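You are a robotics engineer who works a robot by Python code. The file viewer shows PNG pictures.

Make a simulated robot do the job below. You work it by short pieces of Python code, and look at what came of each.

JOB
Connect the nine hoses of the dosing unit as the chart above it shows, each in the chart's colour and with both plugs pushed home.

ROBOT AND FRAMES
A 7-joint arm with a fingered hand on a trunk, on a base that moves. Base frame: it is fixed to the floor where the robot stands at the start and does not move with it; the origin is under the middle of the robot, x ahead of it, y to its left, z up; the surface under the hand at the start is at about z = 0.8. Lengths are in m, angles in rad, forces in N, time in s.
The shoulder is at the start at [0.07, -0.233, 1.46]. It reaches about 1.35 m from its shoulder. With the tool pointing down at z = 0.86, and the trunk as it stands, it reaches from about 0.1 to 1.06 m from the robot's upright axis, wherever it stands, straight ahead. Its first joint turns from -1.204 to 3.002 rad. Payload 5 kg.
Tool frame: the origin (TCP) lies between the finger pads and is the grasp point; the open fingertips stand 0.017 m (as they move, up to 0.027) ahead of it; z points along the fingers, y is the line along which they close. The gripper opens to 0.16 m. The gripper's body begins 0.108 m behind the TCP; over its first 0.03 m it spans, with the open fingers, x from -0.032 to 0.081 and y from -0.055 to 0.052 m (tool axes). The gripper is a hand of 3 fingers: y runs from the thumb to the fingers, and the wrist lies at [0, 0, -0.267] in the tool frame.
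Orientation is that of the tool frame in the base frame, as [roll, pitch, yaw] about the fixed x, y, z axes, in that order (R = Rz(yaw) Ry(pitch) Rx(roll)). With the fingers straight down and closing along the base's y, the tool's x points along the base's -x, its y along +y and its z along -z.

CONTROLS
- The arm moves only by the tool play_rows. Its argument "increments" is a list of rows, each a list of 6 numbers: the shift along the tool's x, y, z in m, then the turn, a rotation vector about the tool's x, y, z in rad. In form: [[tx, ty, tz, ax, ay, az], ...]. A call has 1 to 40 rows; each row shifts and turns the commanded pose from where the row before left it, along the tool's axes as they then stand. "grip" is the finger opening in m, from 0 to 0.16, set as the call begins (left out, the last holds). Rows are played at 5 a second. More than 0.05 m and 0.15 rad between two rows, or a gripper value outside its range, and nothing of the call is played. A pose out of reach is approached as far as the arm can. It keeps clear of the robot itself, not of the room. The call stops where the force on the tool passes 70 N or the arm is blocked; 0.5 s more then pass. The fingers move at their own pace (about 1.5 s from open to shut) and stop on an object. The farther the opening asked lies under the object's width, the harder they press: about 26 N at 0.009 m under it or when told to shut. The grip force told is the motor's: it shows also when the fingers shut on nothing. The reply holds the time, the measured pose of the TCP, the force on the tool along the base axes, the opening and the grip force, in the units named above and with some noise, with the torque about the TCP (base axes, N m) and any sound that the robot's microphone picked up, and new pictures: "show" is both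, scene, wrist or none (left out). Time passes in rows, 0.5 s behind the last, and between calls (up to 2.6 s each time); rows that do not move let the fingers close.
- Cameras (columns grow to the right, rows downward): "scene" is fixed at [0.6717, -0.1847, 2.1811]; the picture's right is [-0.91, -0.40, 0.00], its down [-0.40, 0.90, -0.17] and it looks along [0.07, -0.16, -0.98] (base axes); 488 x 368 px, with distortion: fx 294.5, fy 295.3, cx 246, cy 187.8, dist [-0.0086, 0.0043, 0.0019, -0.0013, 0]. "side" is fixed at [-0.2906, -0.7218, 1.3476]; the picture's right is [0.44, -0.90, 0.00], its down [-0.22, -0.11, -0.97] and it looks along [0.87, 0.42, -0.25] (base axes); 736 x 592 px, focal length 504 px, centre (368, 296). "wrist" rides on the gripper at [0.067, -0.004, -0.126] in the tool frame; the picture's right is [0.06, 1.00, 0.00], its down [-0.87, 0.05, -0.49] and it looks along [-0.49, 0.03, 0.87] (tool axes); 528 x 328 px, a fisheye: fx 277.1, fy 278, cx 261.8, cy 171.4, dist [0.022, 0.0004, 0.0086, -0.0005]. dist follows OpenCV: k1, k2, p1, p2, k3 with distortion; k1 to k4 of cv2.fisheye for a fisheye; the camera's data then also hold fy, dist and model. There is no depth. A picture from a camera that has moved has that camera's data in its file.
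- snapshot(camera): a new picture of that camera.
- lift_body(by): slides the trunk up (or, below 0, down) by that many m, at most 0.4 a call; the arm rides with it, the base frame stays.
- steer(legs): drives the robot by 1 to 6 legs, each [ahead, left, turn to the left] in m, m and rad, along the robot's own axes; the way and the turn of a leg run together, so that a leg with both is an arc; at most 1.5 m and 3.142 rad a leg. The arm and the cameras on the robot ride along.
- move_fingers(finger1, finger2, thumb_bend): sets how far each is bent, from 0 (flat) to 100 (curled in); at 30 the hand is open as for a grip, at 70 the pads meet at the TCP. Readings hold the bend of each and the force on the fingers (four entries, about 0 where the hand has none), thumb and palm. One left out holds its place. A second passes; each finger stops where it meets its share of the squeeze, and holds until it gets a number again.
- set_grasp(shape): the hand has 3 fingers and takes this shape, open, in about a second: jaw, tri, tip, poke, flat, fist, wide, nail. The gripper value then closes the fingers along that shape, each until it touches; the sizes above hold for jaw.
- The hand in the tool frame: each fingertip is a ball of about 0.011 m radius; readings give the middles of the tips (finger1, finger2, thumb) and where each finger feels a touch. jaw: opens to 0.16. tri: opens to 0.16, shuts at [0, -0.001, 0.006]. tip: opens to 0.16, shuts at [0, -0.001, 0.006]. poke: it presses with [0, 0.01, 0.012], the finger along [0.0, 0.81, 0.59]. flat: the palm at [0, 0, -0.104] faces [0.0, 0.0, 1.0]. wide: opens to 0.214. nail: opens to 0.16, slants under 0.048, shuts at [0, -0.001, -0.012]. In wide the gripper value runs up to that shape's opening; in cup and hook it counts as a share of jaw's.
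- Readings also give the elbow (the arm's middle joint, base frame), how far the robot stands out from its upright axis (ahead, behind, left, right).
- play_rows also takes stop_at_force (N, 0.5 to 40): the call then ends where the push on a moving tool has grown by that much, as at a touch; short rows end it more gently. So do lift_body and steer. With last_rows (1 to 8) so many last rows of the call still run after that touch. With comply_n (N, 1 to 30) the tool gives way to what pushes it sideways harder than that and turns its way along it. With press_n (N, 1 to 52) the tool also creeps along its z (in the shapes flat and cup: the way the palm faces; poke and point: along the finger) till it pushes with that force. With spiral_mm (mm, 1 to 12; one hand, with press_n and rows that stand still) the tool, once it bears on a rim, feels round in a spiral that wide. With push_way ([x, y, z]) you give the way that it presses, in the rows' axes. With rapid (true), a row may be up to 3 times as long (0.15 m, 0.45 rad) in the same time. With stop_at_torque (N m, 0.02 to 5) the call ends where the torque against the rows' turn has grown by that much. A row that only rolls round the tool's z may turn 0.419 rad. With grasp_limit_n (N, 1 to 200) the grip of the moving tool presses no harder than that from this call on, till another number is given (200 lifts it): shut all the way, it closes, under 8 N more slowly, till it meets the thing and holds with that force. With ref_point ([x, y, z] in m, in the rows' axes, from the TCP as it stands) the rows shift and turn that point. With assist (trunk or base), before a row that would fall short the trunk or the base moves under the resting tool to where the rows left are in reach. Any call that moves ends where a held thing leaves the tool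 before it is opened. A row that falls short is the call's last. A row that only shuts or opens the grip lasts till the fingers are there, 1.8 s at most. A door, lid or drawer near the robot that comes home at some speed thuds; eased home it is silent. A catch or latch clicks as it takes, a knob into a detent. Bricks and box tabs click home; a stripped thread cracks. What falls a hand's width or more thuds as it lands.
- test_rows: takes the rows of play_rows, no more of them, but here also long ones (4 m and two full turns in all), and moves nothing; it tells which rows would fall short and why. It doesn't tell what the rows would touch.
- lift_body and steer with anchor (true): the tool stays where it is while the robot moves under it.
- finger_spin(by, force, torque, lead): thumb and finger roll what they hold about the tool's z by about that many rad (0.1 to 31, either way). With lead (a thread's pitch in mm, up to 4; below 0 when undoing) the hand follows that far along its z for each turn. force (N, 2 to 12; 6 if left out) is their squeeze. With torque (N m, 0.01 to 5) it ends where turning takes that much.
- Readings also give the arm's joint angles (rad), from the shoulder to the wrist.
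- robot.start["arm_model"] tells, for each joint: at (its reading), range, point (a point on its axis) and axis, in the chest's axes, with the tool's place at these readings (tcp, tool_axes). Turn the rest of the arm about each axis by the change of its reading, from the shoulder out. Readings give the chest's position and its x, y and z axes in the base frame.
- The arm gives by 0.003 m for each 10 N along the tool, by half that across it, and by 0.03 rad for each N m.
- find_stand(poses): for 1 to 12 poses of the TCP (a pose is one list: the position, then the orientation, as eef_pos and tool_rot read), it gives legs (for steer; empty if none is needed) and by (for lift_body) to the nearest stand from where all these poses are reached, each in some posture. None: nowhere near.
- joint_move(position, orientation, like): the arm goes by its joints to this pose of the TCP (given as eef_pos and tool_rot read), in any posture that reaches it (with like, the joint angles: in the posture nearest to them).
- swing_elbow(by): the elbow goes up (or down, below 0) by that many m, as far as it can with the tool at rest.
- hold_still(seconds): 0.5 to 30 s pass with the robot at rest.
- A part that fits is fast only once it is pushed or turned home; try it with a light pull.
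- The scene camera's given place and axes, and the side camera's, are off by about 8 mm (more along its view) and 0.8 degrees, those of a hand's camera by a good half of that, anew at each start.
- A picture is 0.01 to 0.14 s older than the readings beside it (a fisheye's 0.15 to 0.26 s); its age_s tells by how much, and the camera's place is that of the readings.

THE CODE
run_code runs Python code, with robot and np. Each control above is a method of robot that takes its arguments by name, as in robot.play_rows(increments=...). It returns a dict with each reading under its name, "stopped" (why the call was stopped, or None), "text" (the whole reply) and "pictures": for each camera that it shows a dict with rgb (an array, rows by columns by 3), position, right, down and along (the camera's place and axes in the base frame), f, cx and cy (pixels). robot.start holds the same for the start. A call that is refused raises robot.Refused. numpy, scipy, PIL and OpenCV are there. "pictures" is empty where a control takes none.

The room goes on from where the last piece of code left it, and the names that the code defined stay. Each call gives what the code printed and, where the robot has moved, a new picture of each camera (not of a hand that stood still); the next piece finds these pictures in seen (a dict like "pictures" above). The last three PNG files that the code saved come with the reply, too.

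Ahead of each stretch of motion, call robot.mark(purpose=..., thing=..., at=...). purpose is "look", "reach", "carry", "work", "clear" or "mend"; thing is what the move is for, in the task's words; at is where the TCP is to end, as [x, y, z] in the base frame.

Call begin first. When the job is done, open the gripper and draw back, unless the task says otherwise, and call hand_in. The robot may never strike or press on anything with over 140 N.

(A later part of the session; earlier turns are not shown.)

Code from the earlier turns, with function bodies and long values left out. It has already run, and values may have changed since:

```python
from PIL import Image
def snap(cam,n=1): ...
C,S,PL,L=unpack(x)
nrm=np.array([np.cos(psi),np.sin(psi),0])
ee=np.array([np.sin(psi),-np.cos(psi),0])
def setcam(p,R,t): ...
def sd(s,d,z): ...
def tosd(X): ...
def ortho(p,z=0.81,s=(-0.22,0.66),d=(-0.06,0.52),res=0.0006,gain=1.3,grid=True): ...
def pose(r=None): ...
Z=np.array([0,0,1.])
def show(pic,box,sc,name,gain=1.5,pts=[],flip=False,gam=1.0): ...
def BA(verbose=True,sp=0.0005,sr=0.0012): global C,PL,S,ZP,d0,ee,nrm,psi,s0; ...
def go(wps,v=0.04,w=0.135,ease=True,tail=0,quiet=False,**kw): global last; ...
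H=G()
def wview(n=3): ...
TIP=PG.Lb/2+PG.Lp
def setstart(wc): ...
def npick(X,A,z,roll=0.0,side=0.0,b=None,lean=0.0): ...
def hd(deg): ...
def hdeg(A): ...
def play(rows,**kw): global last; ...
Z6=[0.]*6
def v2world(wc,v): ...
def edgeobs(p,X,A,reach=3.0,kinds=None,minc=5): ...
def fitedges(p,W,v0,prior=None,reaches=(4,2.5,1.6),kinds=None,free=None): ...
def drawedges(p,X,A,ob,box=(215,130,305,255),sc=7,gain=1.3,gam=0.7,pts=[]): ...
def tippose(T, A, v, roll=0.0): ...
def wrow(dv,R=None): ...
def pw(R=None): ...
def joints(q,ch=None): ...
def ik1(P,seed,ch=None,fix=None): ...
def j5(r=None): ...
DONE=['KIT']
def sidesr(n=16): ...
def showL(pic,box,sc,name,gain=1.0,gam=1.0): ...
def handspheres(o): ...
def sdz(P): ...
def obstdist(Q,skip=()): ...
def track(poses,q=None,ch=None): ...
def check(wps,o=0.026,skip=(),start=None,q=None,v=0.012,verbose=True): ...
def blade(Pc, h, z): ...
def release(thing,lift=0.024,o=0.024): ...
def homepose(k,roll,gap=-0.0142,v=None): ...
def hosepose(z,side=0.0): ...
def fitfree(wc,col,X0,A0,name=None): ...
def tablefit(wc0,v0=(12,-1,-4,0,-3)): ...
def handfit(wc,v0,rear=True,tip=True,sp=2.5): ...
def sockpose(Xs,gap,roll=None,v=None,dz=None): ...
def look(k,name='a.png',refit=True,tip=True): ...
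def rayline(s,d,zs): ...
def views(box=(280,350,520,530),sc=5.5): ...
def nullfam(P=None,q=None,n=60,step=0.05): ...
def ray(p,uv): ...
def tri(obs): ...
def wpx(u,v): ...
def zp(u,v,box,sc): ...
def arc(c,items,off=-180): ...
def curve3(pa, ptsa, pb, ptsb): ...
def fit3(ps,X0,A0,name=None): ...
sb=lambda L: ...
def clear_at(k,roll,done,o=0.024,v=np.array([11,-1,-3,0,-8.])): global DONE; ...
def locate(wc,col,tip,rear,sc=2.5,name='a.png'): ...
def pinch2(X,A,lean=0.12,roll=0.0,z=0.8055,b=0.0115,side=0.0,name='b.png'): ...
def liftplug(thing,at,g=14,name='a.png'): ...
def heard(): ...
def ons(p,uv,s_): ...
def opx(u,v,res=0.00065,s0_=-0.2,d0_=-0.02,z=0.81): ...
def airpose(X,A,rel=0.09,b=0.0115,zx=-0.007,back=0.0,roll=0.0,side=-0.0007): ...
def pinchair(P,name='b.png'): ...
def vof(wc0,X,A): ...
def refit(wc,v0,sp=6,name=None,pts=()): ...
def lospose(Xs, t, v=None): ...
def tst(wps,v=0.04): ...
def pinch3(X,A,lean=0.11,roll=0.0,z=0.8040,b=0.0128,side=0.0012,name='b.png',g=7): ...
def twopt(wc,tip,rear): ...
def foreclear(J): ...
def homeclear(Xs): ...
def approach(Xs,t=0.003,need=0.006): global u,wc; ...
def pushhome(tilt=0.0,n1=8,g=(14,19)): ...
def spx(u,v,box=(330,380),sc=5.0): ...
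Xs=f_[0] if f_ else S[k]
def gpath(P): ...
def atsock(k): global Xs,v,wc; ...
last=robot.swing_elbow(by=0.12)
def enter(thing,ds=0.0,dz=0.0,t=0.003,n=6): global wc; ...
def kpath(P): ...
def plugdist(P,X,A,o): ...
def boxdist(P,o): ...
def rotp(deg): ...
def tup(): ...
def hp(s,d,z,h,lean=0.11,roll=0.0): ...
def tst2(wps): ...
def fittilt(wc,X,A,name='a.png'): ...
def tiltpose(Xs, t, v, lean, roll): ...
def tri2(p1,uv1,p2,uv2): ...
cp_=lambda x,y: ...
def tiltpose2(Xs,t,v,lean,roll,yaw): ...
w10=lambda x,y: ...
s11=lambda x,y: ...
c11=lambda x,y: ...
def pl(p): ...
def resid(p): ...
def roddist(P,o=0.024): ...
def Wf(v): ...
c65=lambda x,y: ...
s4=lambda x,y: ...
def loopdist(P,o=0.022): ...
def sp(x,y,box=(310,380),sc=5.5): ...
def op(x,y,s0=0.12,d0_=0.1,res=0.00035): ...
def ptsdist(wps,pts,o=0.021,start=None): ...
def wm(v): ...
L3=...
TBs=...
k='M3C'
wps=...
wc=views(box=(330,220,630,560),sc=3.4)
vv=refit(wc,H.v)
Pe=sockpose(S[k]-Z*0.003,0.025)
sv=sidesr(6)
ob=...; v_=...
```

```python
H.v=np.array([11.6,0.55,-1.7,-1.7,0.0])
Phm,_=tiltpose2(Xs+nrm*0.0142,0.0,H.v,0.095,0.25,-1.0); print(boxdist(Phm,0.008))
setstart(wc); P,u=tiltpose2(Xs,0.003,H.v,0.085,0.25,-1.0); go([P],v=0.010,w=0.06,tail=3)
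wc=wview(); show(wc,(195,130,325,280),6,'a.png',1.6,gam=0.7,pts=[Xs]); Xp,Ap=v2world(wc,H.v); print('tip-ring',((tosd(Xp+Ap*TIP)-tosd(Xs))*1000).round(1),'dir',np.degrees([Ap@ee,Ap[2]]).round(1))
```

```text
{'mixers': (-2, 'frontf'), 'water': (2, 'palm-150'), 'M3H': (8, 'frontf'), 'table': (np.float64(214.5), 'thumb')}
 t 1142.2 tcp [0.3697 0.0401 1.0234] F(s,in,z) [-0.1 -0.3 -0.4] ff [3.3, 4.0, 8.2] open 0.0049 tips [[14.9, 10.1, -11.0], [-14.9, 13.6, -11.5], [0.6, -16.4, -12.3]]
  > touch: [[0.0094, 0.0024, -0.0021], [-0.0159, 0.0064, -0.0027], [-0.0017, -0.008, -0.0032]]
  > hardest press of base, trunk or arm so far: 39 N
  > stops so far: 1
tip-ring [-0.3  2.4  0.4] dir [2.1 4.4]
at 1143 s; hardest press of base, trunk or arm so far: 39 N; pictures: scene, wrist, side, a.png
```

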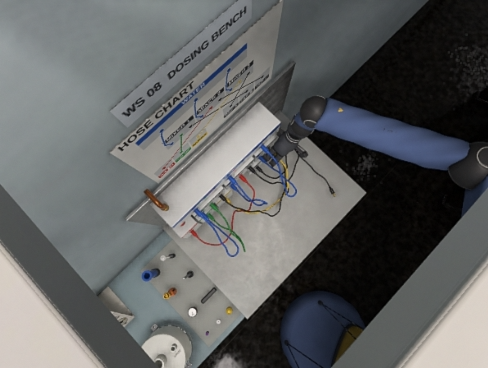

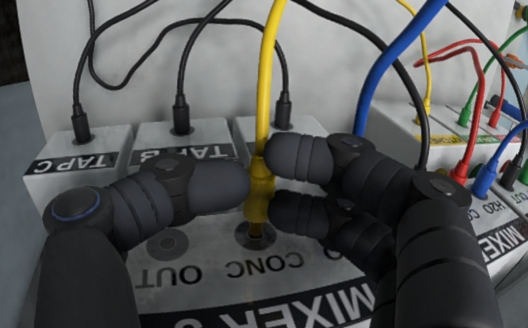

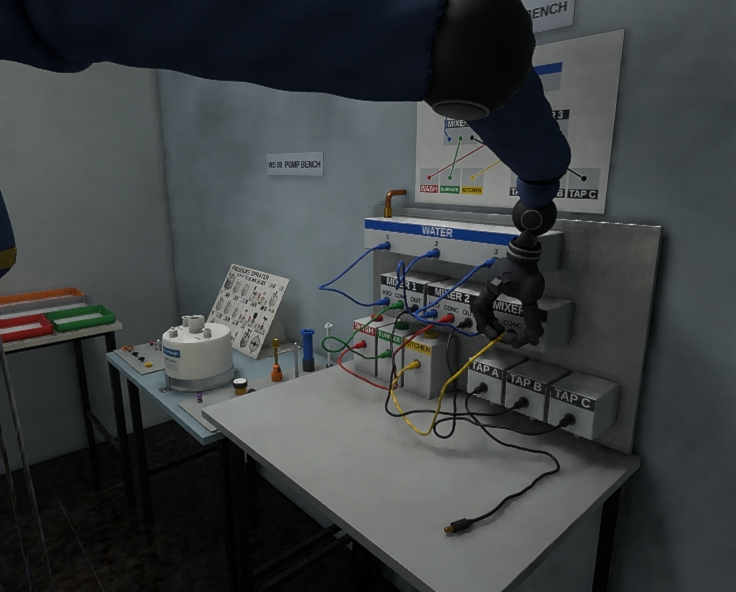

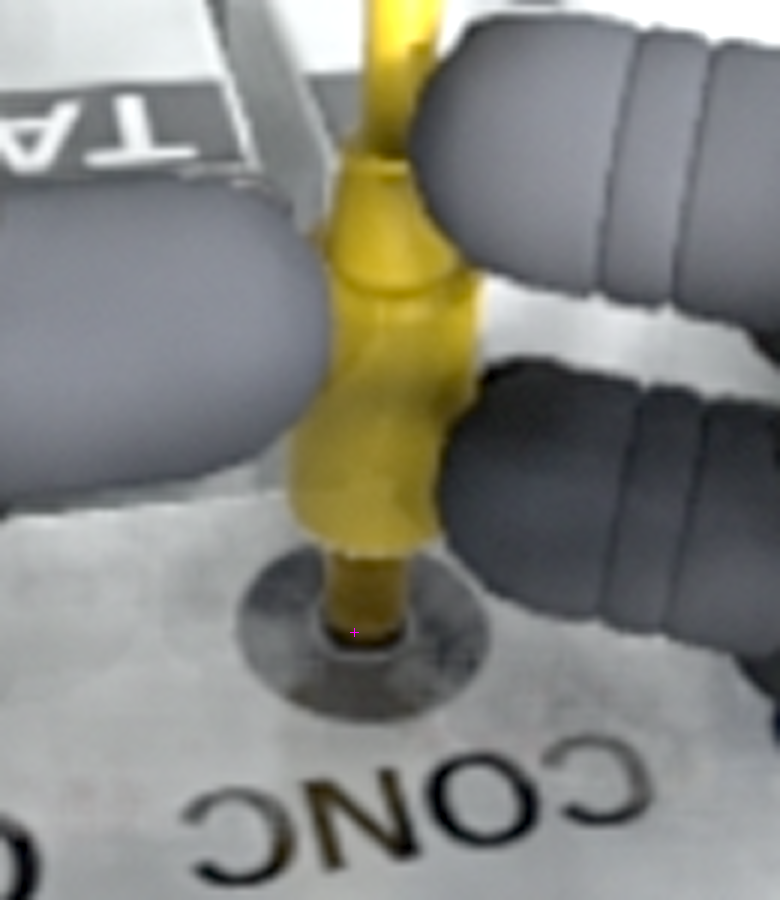

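```python
enter('yellow hose plug into MIXER 3 CONC',ds=0.0007,dz=0.0016,t=0.002,n=7)
print(tosd(pose()[0]).round(4))
```

```text
t 1144.6 tcp [0.3694 0.0351 1.0228] F(s,in,z) [-0.5 -1.2 -0.7] ff [5.9, 6.3, 12.5] open 0.0047 tips [[14.9, 10.1, -11.0], [-15.0, 14.1, -10.9], [0.6, -16.4, -12.3]]
  > touch: [[0.0088, 0.0029, -0.0006], [-0.0169, 0.0074, -0.0022], [-0.0022, -0.0079, -0.0022]]
  > hardest press of base, trunk or arm so far: 39 N
  > stops so far: 1
home clear 0.079 j5 [0.447 0.071 1.373]
[0.3694 0.0351 1.0228]
at 1146 s; hardest press of base, trunk or arm so far: 39 N; pictures: scene, wrist, side, a.png
```

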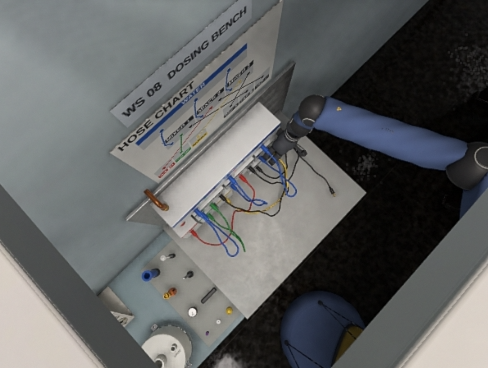

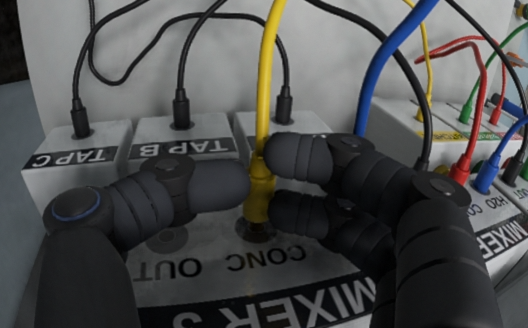

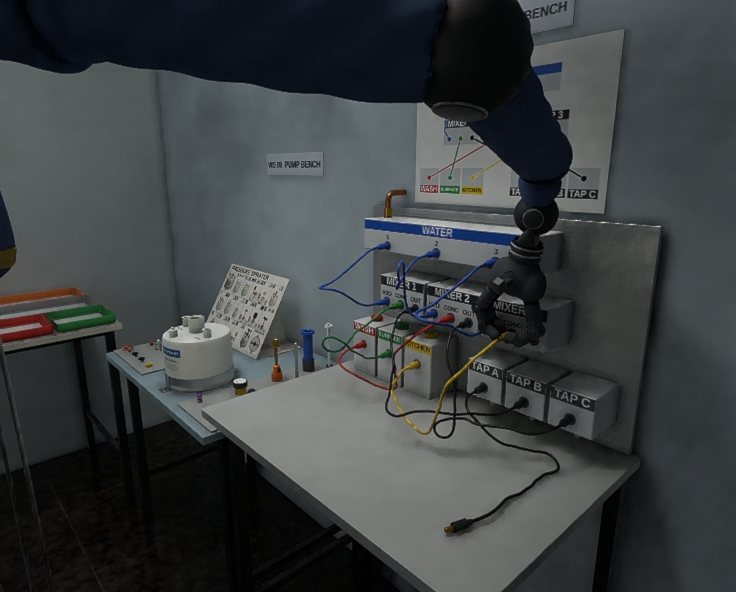

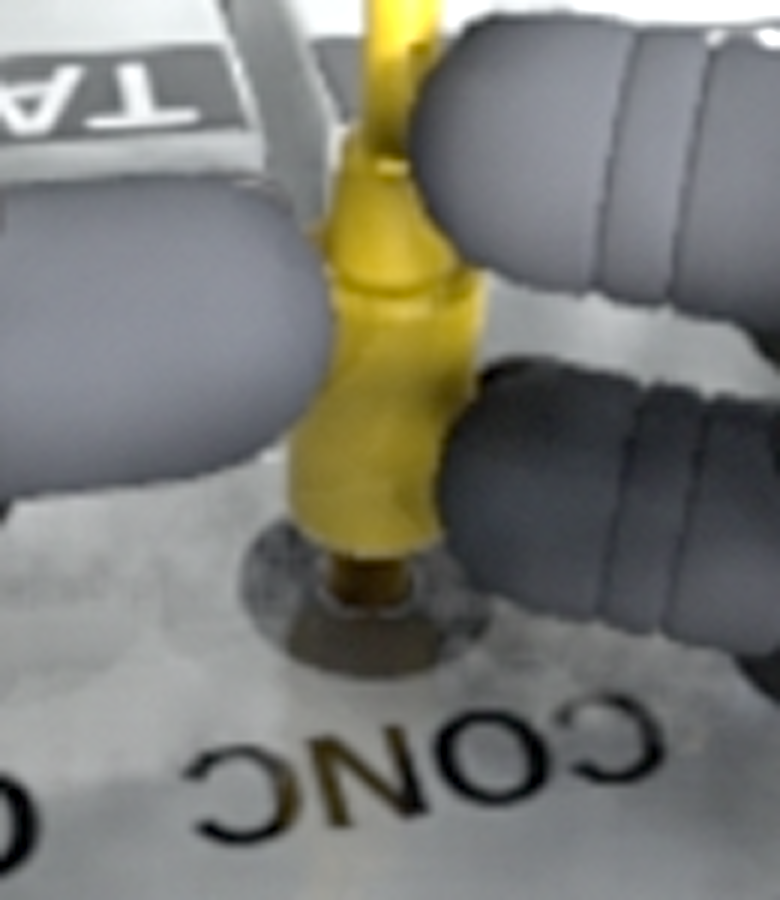

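```python
play([wrow(Z*0.00015)]*4+[Z6]*4,press_n=10,push_way=pw())
if not heard() and not last['stopped']:
    play([Z6]*12,press_n=18,push_way=pw(),grip=0.0,grasp_limit_n=19)
print(heard()); w=wview(); show(w,(195,130,325,280),6,'a.png',1.6,gam=0.7); print(boxdist(pose(),0.008))
```

```text
t 1151.0 tcp [0.3694 0.0302 1.0241] F(s,in,z) [-0.4 -5.1 -0.6] ff [6.4, 6.9, 13.1] open 0.0045 tips [[14.9, 10.1, -11.0], [-15.0, 14.1, -10.9], [0.6, -16.4, -12.3]]
  > touch: [[0.0091, 0.0024, -0.0009], [-0.0152, 0.0066, -0.0017], [-0.0023, -0.009, -0.0017]]
  > hardest press of base, trunk or arm so far: 39 N
  > stops so far: 1
 t 1153.6 tcp [0.3705 0.0234 1.0233] F(s,in,z) [ -1.6 -12.7   1.5] ff [11.8, 13.3, 17.9] open 0.0029 tips [[15.4, 10.5, -10.8], [-15.0, 14.1, -10.9], [0.2, -15.5, -12.6]]
  > touch: [[0.0095, 0.0031, -0.0015], [-0.0164, 0.0085, -0.003], [-0.0021, -0.008, -0.0021]]
  > heard: snap
  > hardest press of base, trunk or arm so far: 39 N
  > stops so far: 1
['heard: snap']
{'mixers': (-2, 'frontf'), 'water': (0, 'palm-150'), 'M3H': (10, 'frontf'), 'table': (np.float64(215.7), 'thumb')}
at 1154 s; hardest press of base, trunk or arm so far: 39 N; pictures: scene, wrist, side, a.png
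```

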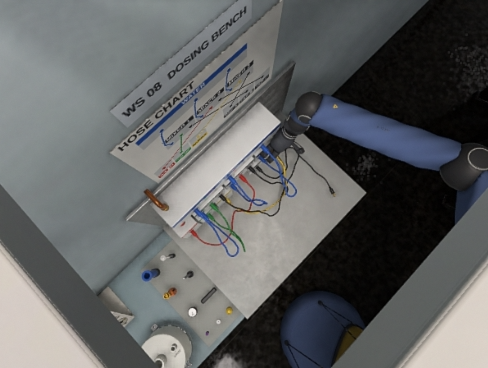

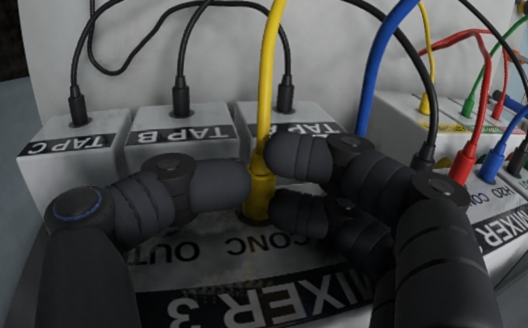

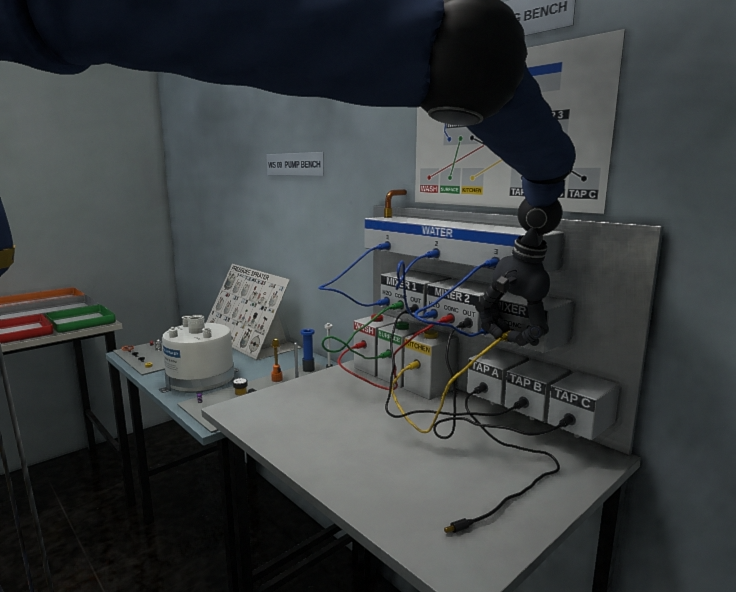

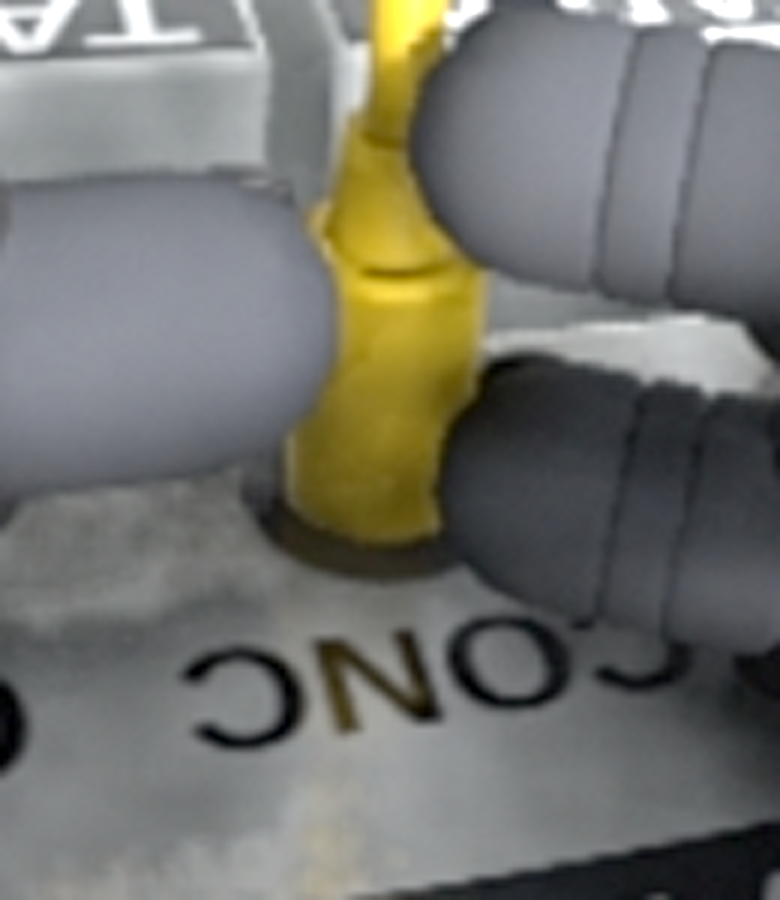

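```python
release('yellow hose plug in MIXER 3 CONC',lift=0.024,o=0.02); DONE.append('M3C')
wc=views(box=(330,220,630,560),sc=3.4)
scv=setcam(snap('scene',10),*C['scene']); Image.fromarray(ortho(scv,z=0.8085,s=(0.2,0.62),d=(0.0,0.42),res=0.0004)).save('c.png')
```

```text
t 1155.5 tcp [0.3746 0.0242 1.0489] F(s,in,z) [-1.1  0.  -1.2] ff [0.1, 0.0, 0.1] open 0.0222 tips [[15.4, 21.3, -11.2], [-14.8, 24.6, -9.8], [0.6, -21.4, -15.2]]
  > hardest press of base, trunk or arm so far: 39 N
  > stops so far: 1
at 1156 s; hardest press of base, trunk or arm so far: 39 N; pictures: scene, wrist, side, a.png, b.png, c.png
```

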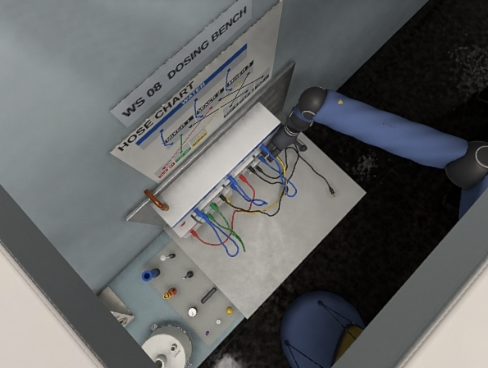

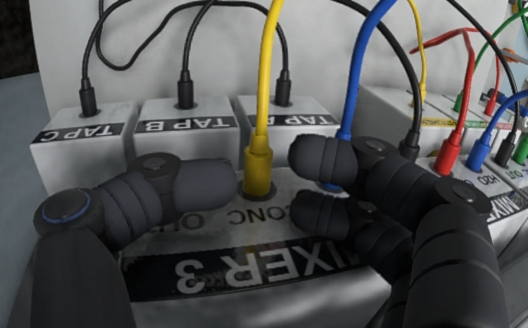

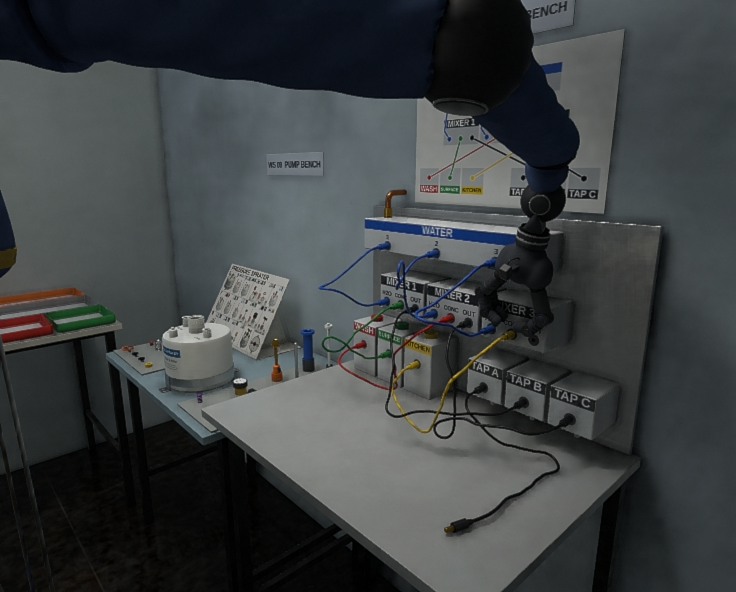

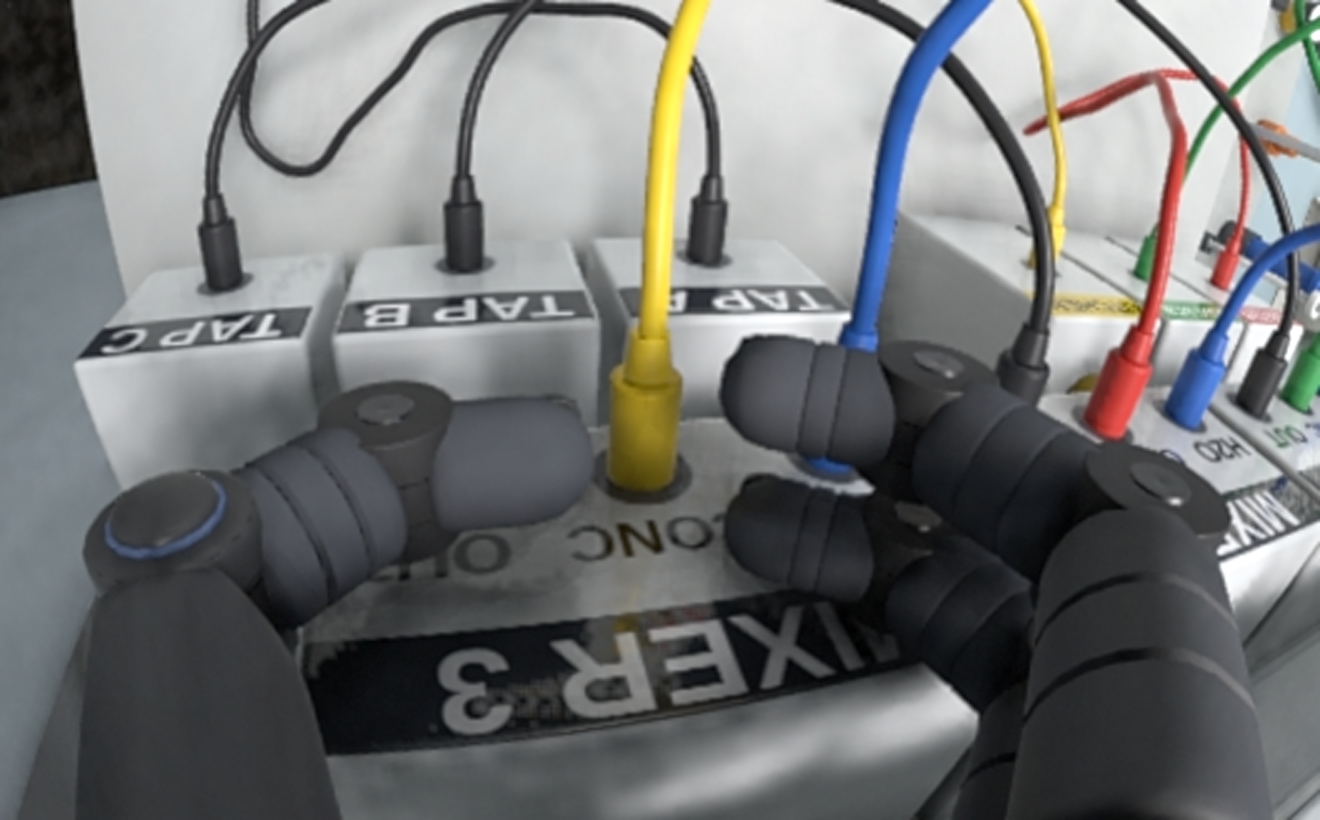

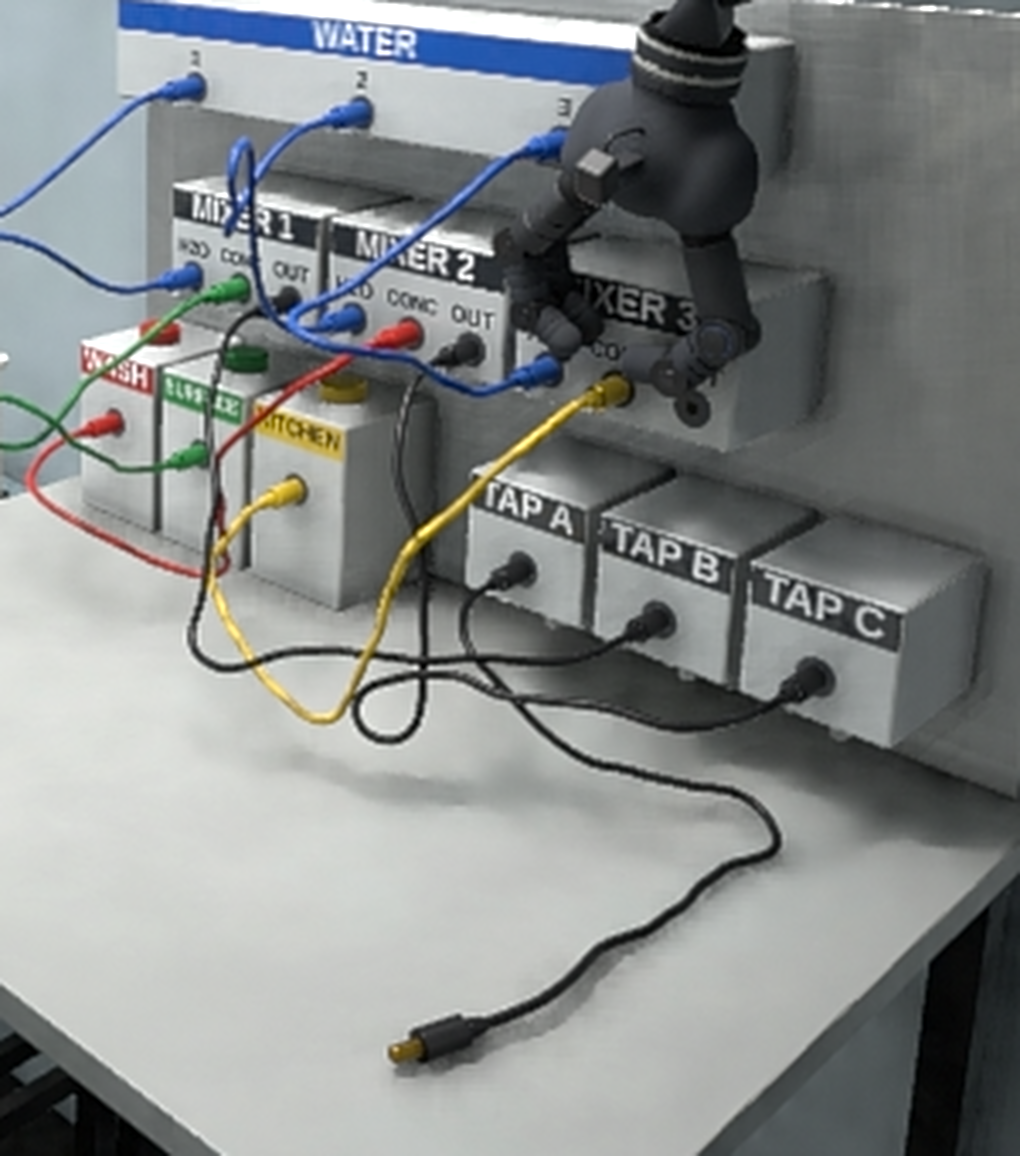

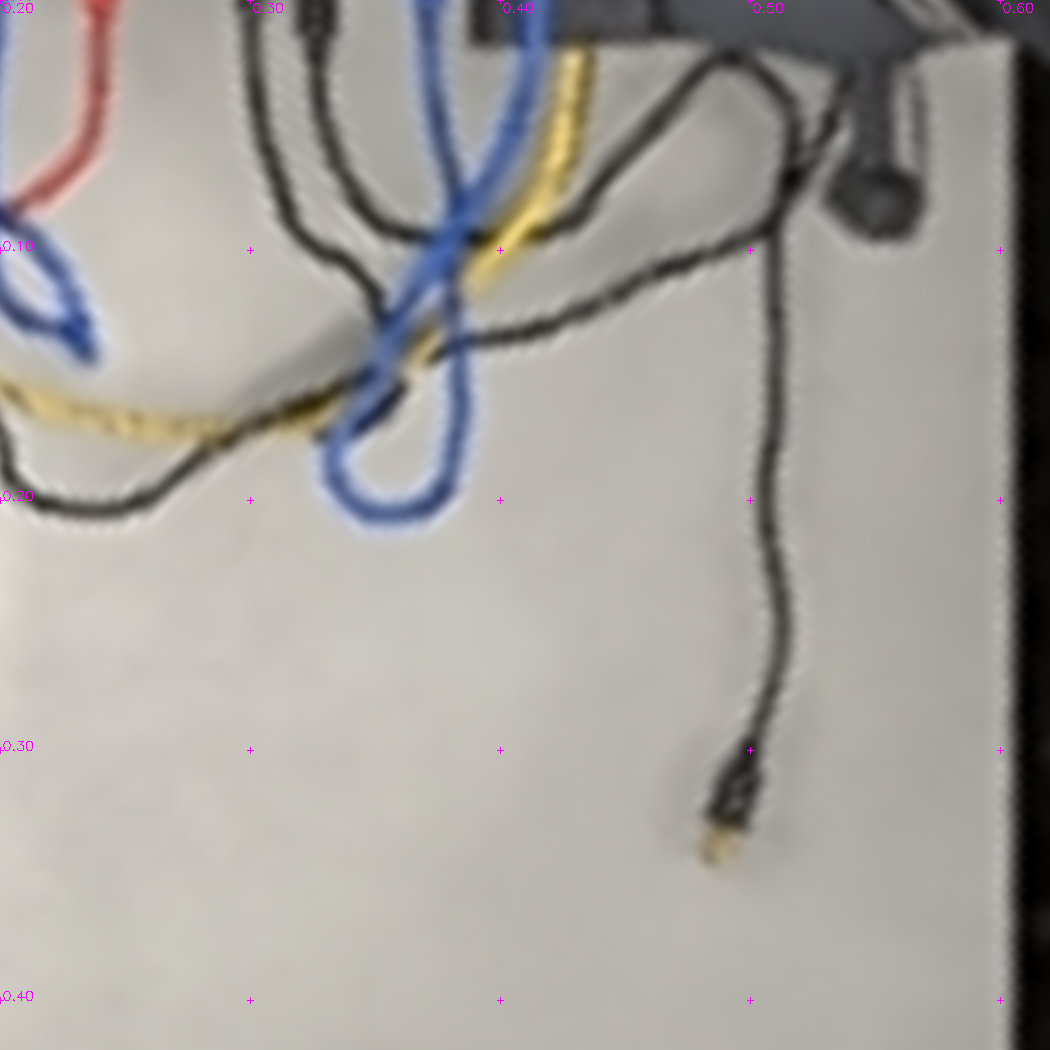

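```python
XK=sd(0.4925,0.319,ZP); AK=hd(162)
Ph=npick(XK,AK,0.83,roll=0.0,side=0.0008,b=0.0126,lean=0.07)
wps=[hp(0.381,0.055,1.053,0,0.09,0.25),hp(0.415,0.13,1.045,12,0.08,0.2),hp(0.465,0.225,0.99,70,0.06,0.1),hp(0.492,0.29,0.90,138,0.07,0.02),hp(0.496,0.306,0.852,160,0.07,0),Ph]
t_=tst2(wps); print(t_[:200]); check(wps,0.021); print(ptsdist(wps,L3+[sd(0.37,0.07,1.02),sd(0.35,0.11,0.99)]+TBs[3:]+[sd(0.5,0.09,0.87)]))
if t_.startswith('every'):
    robot.mark(purpose='reach',thing='black hose plug',at=[float(v) for v in Ph[0]])
    go(wps,v=0.03,w=0.14,tail=3,grip=0.021)
    wc=wview(); show(wc,(0,0,528,328),2.5,'a.png',1.2,gam=0.8)
```

```text
16
every row is in reach
fingertips at the last pose, as now bent (base frame): [[0.397, -0.579, 0.839], [0.372, -0.562, 0.84], [0.413, -0.536, 0.843]]
39 steps; {'mixers': (10, 'frontf', 0), 'water': (13, 'palm-150', 0), 'W3': (19, 'frontf', 0)} q end [ 0.95  1.45 -1.69  1.61 -0.89 -0.05 -2.32] min margin j5 0.22 j5 [0.509 0.281 1.19 ]
[76, 77, 54, 40, 42, 36, 23, 28, 39, 71, 143, 137, 124, 144]
 t 1161.5 tcp [0.4963 0.3089 0.8283] F(s,in,z) [-0.1  0.2 -0.2] ff [0.0, 0.1, 0.0] open 0.0217 tips [[15.4, 21.3, -11.2], [-14.8, 20.9, -11.1], [0.6, -21.4, -15.2]]
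  > hardest press of base, trunk or arm so far: 39 N
  > stops so far: 1
at 1162 s; hardest press of base, trunk or arm so far: 39 N; pictures: scene, wrist, side, a.png
```

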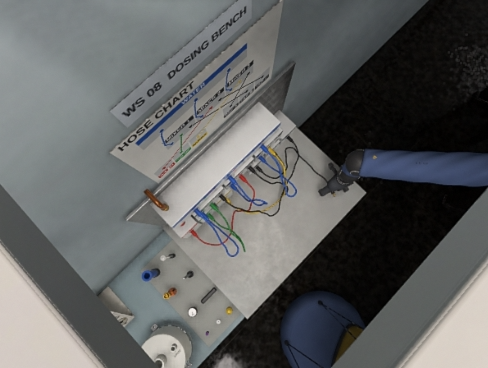

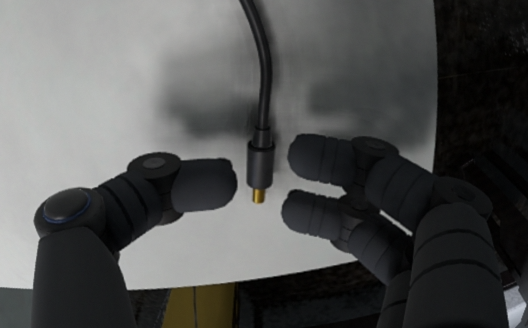

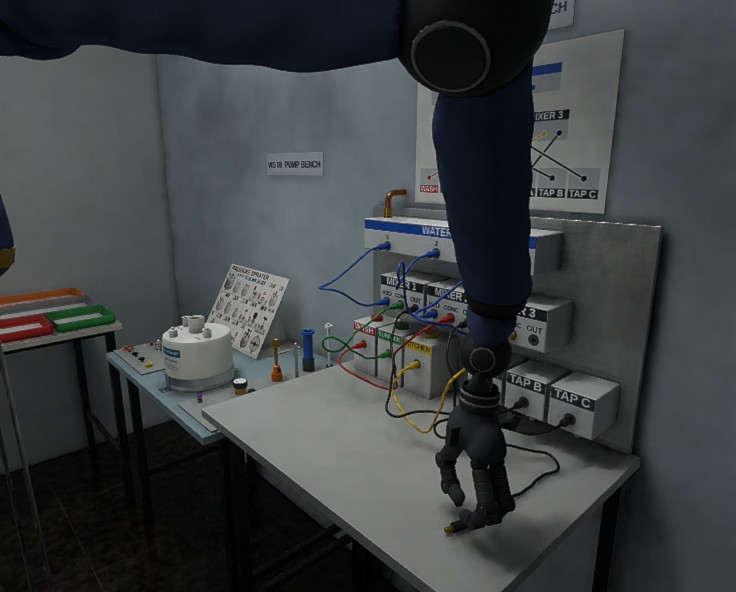

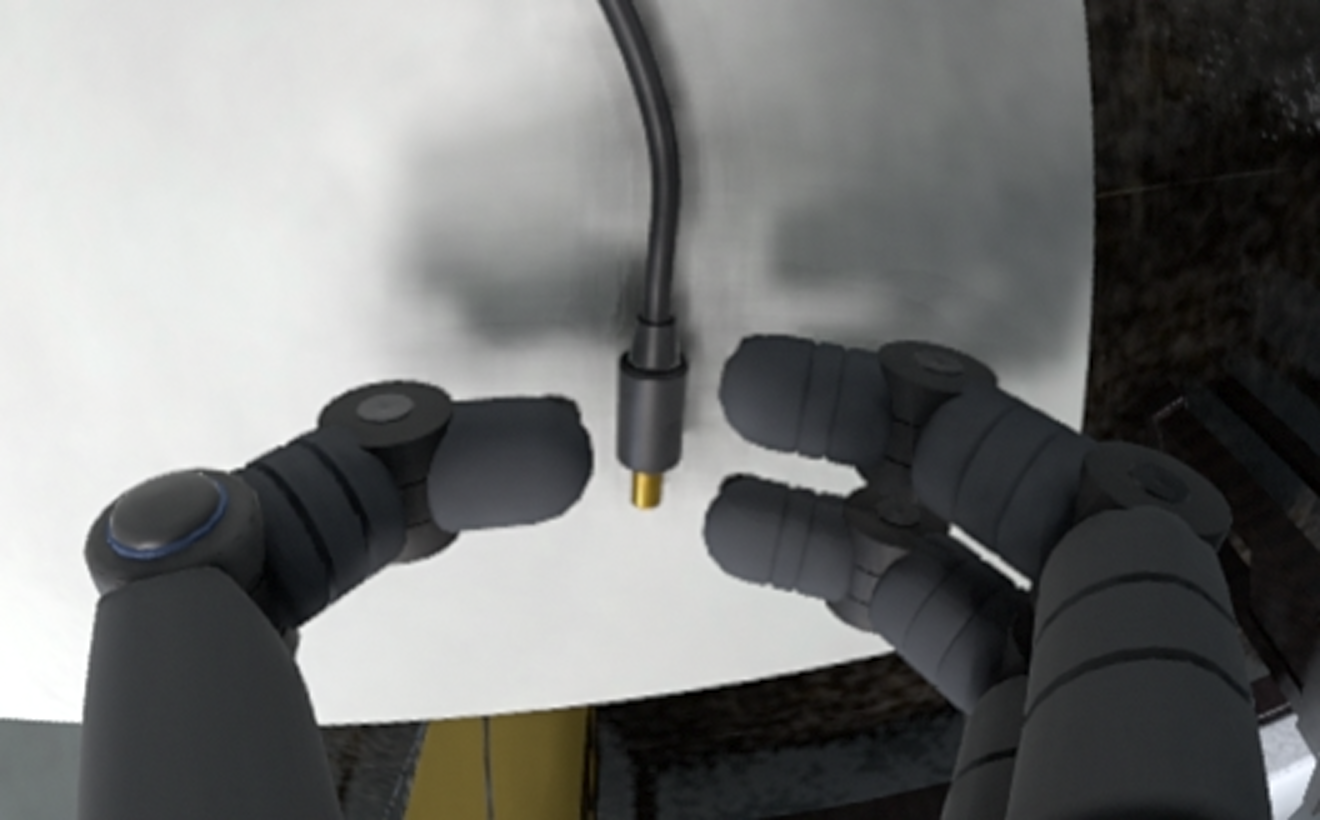

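```python
X,A=locate(wc,'K',(646,508),(657,317))
X2,A2=twopt(wc,(646,506),(657,317))
if np.linalg.norm(X-X2)<0.003 and abs(hdeg(A)-hdeg(A2))<4:
    setstart(wc); wc0=pinch3(X,A,lean=0.07,roll=0.0,z=0.8038,b=0.0126,side=0.0004)
```

```text
fit [0.4952 0.318  0.8085] 162.4 pitch 0.8 vs area fit [ 0.3 -0.2  0. ] 0.3 res 0.21 66 in tool [-7.4  1.  22.1]
len 52.0 [0.4953 0.3187 0.8085] 161.9
 t 1163.0 tcp [0.501  0.3066 0.803 ] F(s,in,z) [ 0.6 -0.5  0.3] ff [0.0, 0.0, 0.0] open 0.0217 tips [[15.4, 21.3, -11.2], [-14.8, 20.9, -11.1], [0.6, -21.4, -15.2]]
  > hardest press of base, trunk or arm so far: 39 N
  > stops so far: 1
 t 1164.7 tcp [0.4996 0.3046 0.8036] F(s,in,z) [ 0.  -0.1  0.4] ff [1.2, 3.2, 5.9] open 0.0039 tips [[15.0, 7.1, -10.7], [-14.5, 13.5, -11.0], [-0.1, -17.9, -13.0]]
  > touch: [[0.0107, 0.0003, -0.0065], [-0.019, 0.0071, -0.0038], [-0.0011, -0.0097, -0.0072]]
  > hardest press of base, trunk or arm so far: 39 N
  > stops so far: 1
on bench v [11.7 -0.4 -5.1  5.1 -3.4] world pitch 0.5 res 0.11 41
at 1165 s; hardest press of base, trunk or arm so far: 39 N; pictures: scene, wrist, side, a.png, b.png
```

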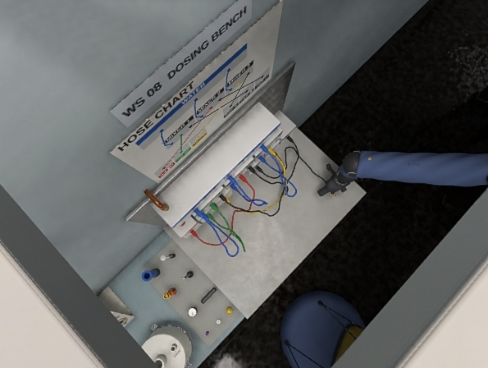

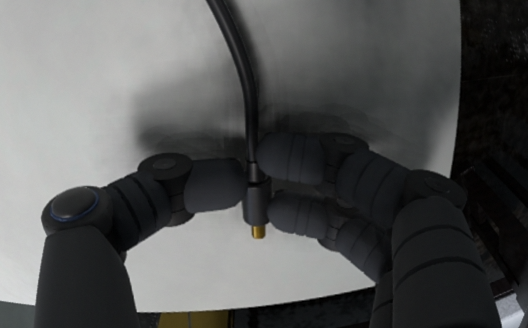

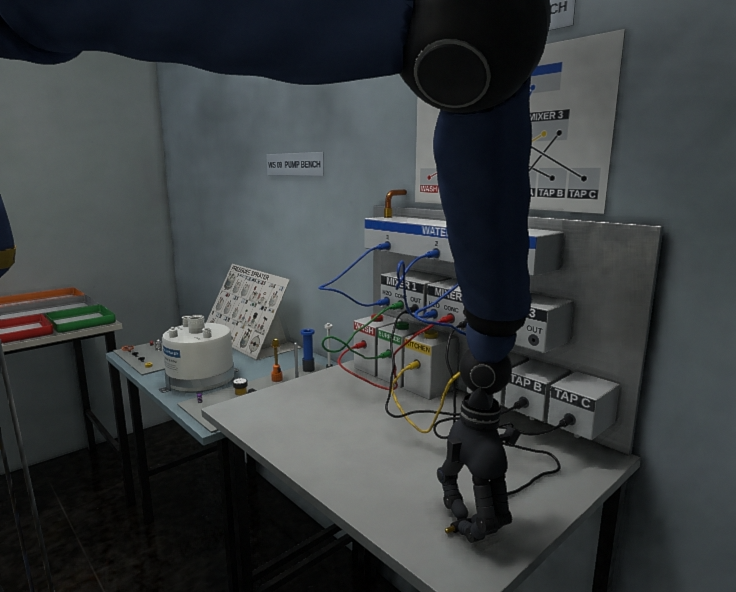

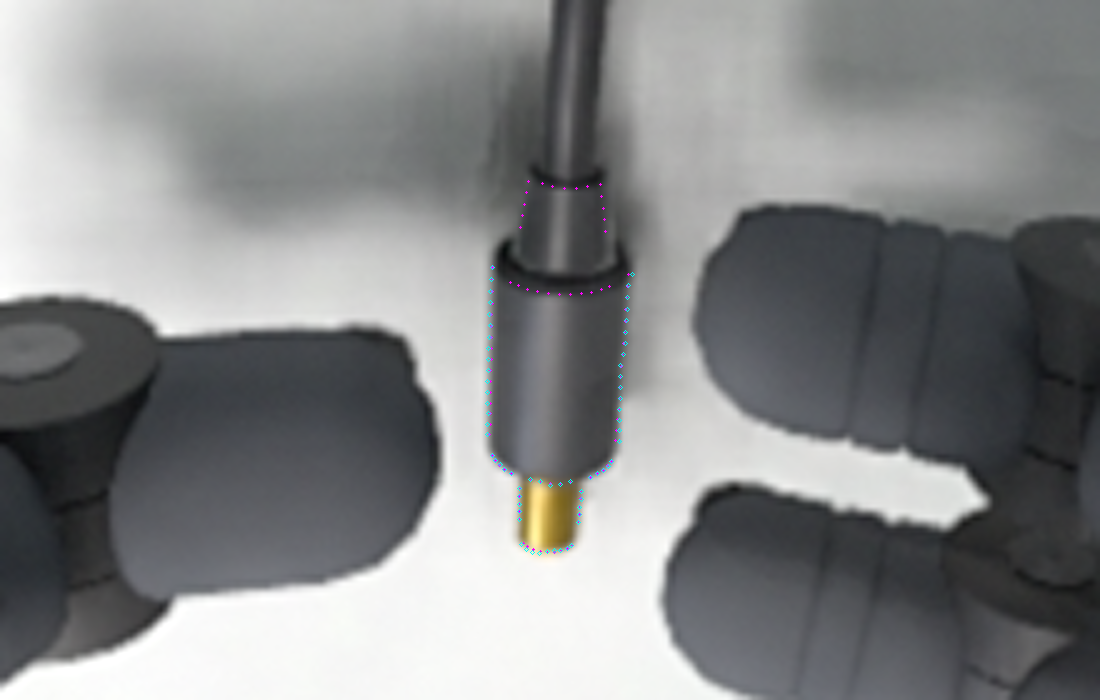

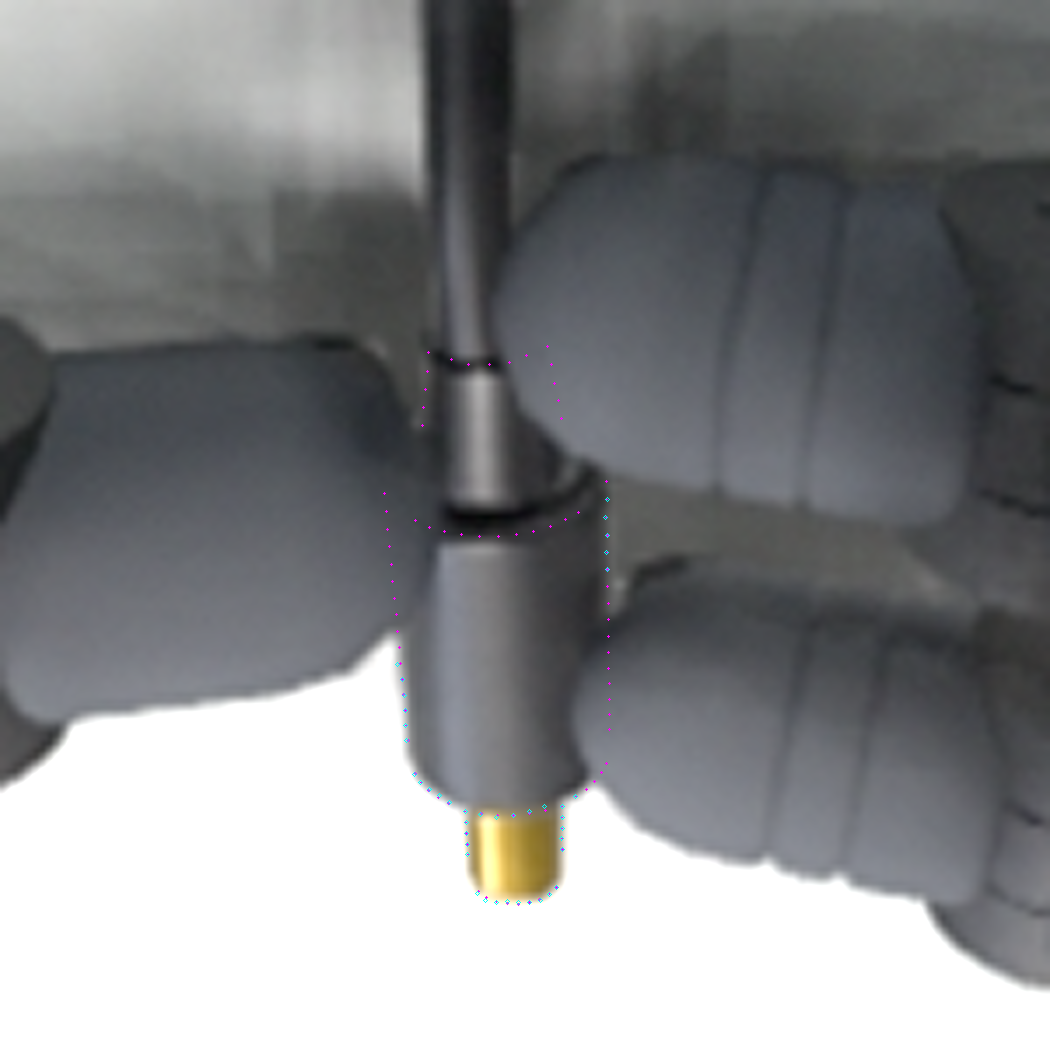

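```python
k='M3O'; H.roll=0.25; H.dz=0
wps=[hp(0.497,0.322,0.825,161,0.08,0),hp(0.478,0.395,0.875,140,0.13,0),hp(0.45,0.385,0.935,98,0.18,0.02),hp(0.44,0.295,0.99,50,0.2,0.08),hp(0.445,0.20,1.015,14,0.22,0.17),hp(0.44,0.125,1.02,0,0.2,0.24)]
Pe=sockpose(S[k]-Z*0.003,0.025)
t_=tst2(wps+[Pe]); print(t_[:200]); check(wps+[Pe,sockpose(S[k],-0.0142)],0.008); print(ptsdist(wps+[Pe],L3+[sd(0.37,0.07,1.02),sd(0.35,0.11,0.99)],0.008))
if t_.startswith('every'):
    robot.mark(purpose='carry',thing='black hose plug to MIXER 3 OUT',at=[float(v) for v in Pe[0]])
    go(wps,v=0.018,w=0.09,tail=3,grip=0.0,grasp_limit_n=12)
    wc=views(box=(330,220,630,560),sc=3.4); vv=refit(wc,H.v)
```

```text
17
every row is in reach
fingertips at the last pose, as now bent (base frame): [[0.642, -0.557, 1.029], [0.671, -0.564, 1.033], [0.644, -0.586, 1.026]]
51 steps; {'mixers': (-6, 'frontf', 50), 'water': (7, 'palm-135', 50), 'M3C': (3, 'frontf', 48), 'table': (13, 'rearf', 0)} q end [ 1.28  1.26 -1.53  1.22 -1.14  0.19  0.43] min margin j5 0.33 j5 [0.487 0.067 1.37 ]
[88, 105, 65, 59, 46, 81, 75, 81, 14, 55]
 t 1173.7 tcp [0.4402 0.1281 1.0204] F(s,in,z) [-0.1  0.1 -0.3] ff [2.3, 4.2, 8.6] open 0.003 tips [[15.0, 7.1, -10.7], [-14.5, 13.5, -11.0], [-0.2, -16.8, -12.7]]
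  > touch: [[0.0084, 0.0006, -0.0061], [-0.0188, 0.0065, -0.0042], [-0.0028, -0.0094, -0.0054]]
  > hardest press of base, trunk or arm so far: 39 N
  > stops so far: 1
refit [11.7 -0.6 -3.9  2.1  3.3] score 46.1 {0: (10, -0.02), 1: (7, -0.04), 2: (5, 0.01), 3: (3, -0.09), 4: (10, -0.01)}
at 1174 s; hardest press of base, trunk or arm so far: 39 N; pictures: scene, wrist, side, a.png, b.png, c.png
```

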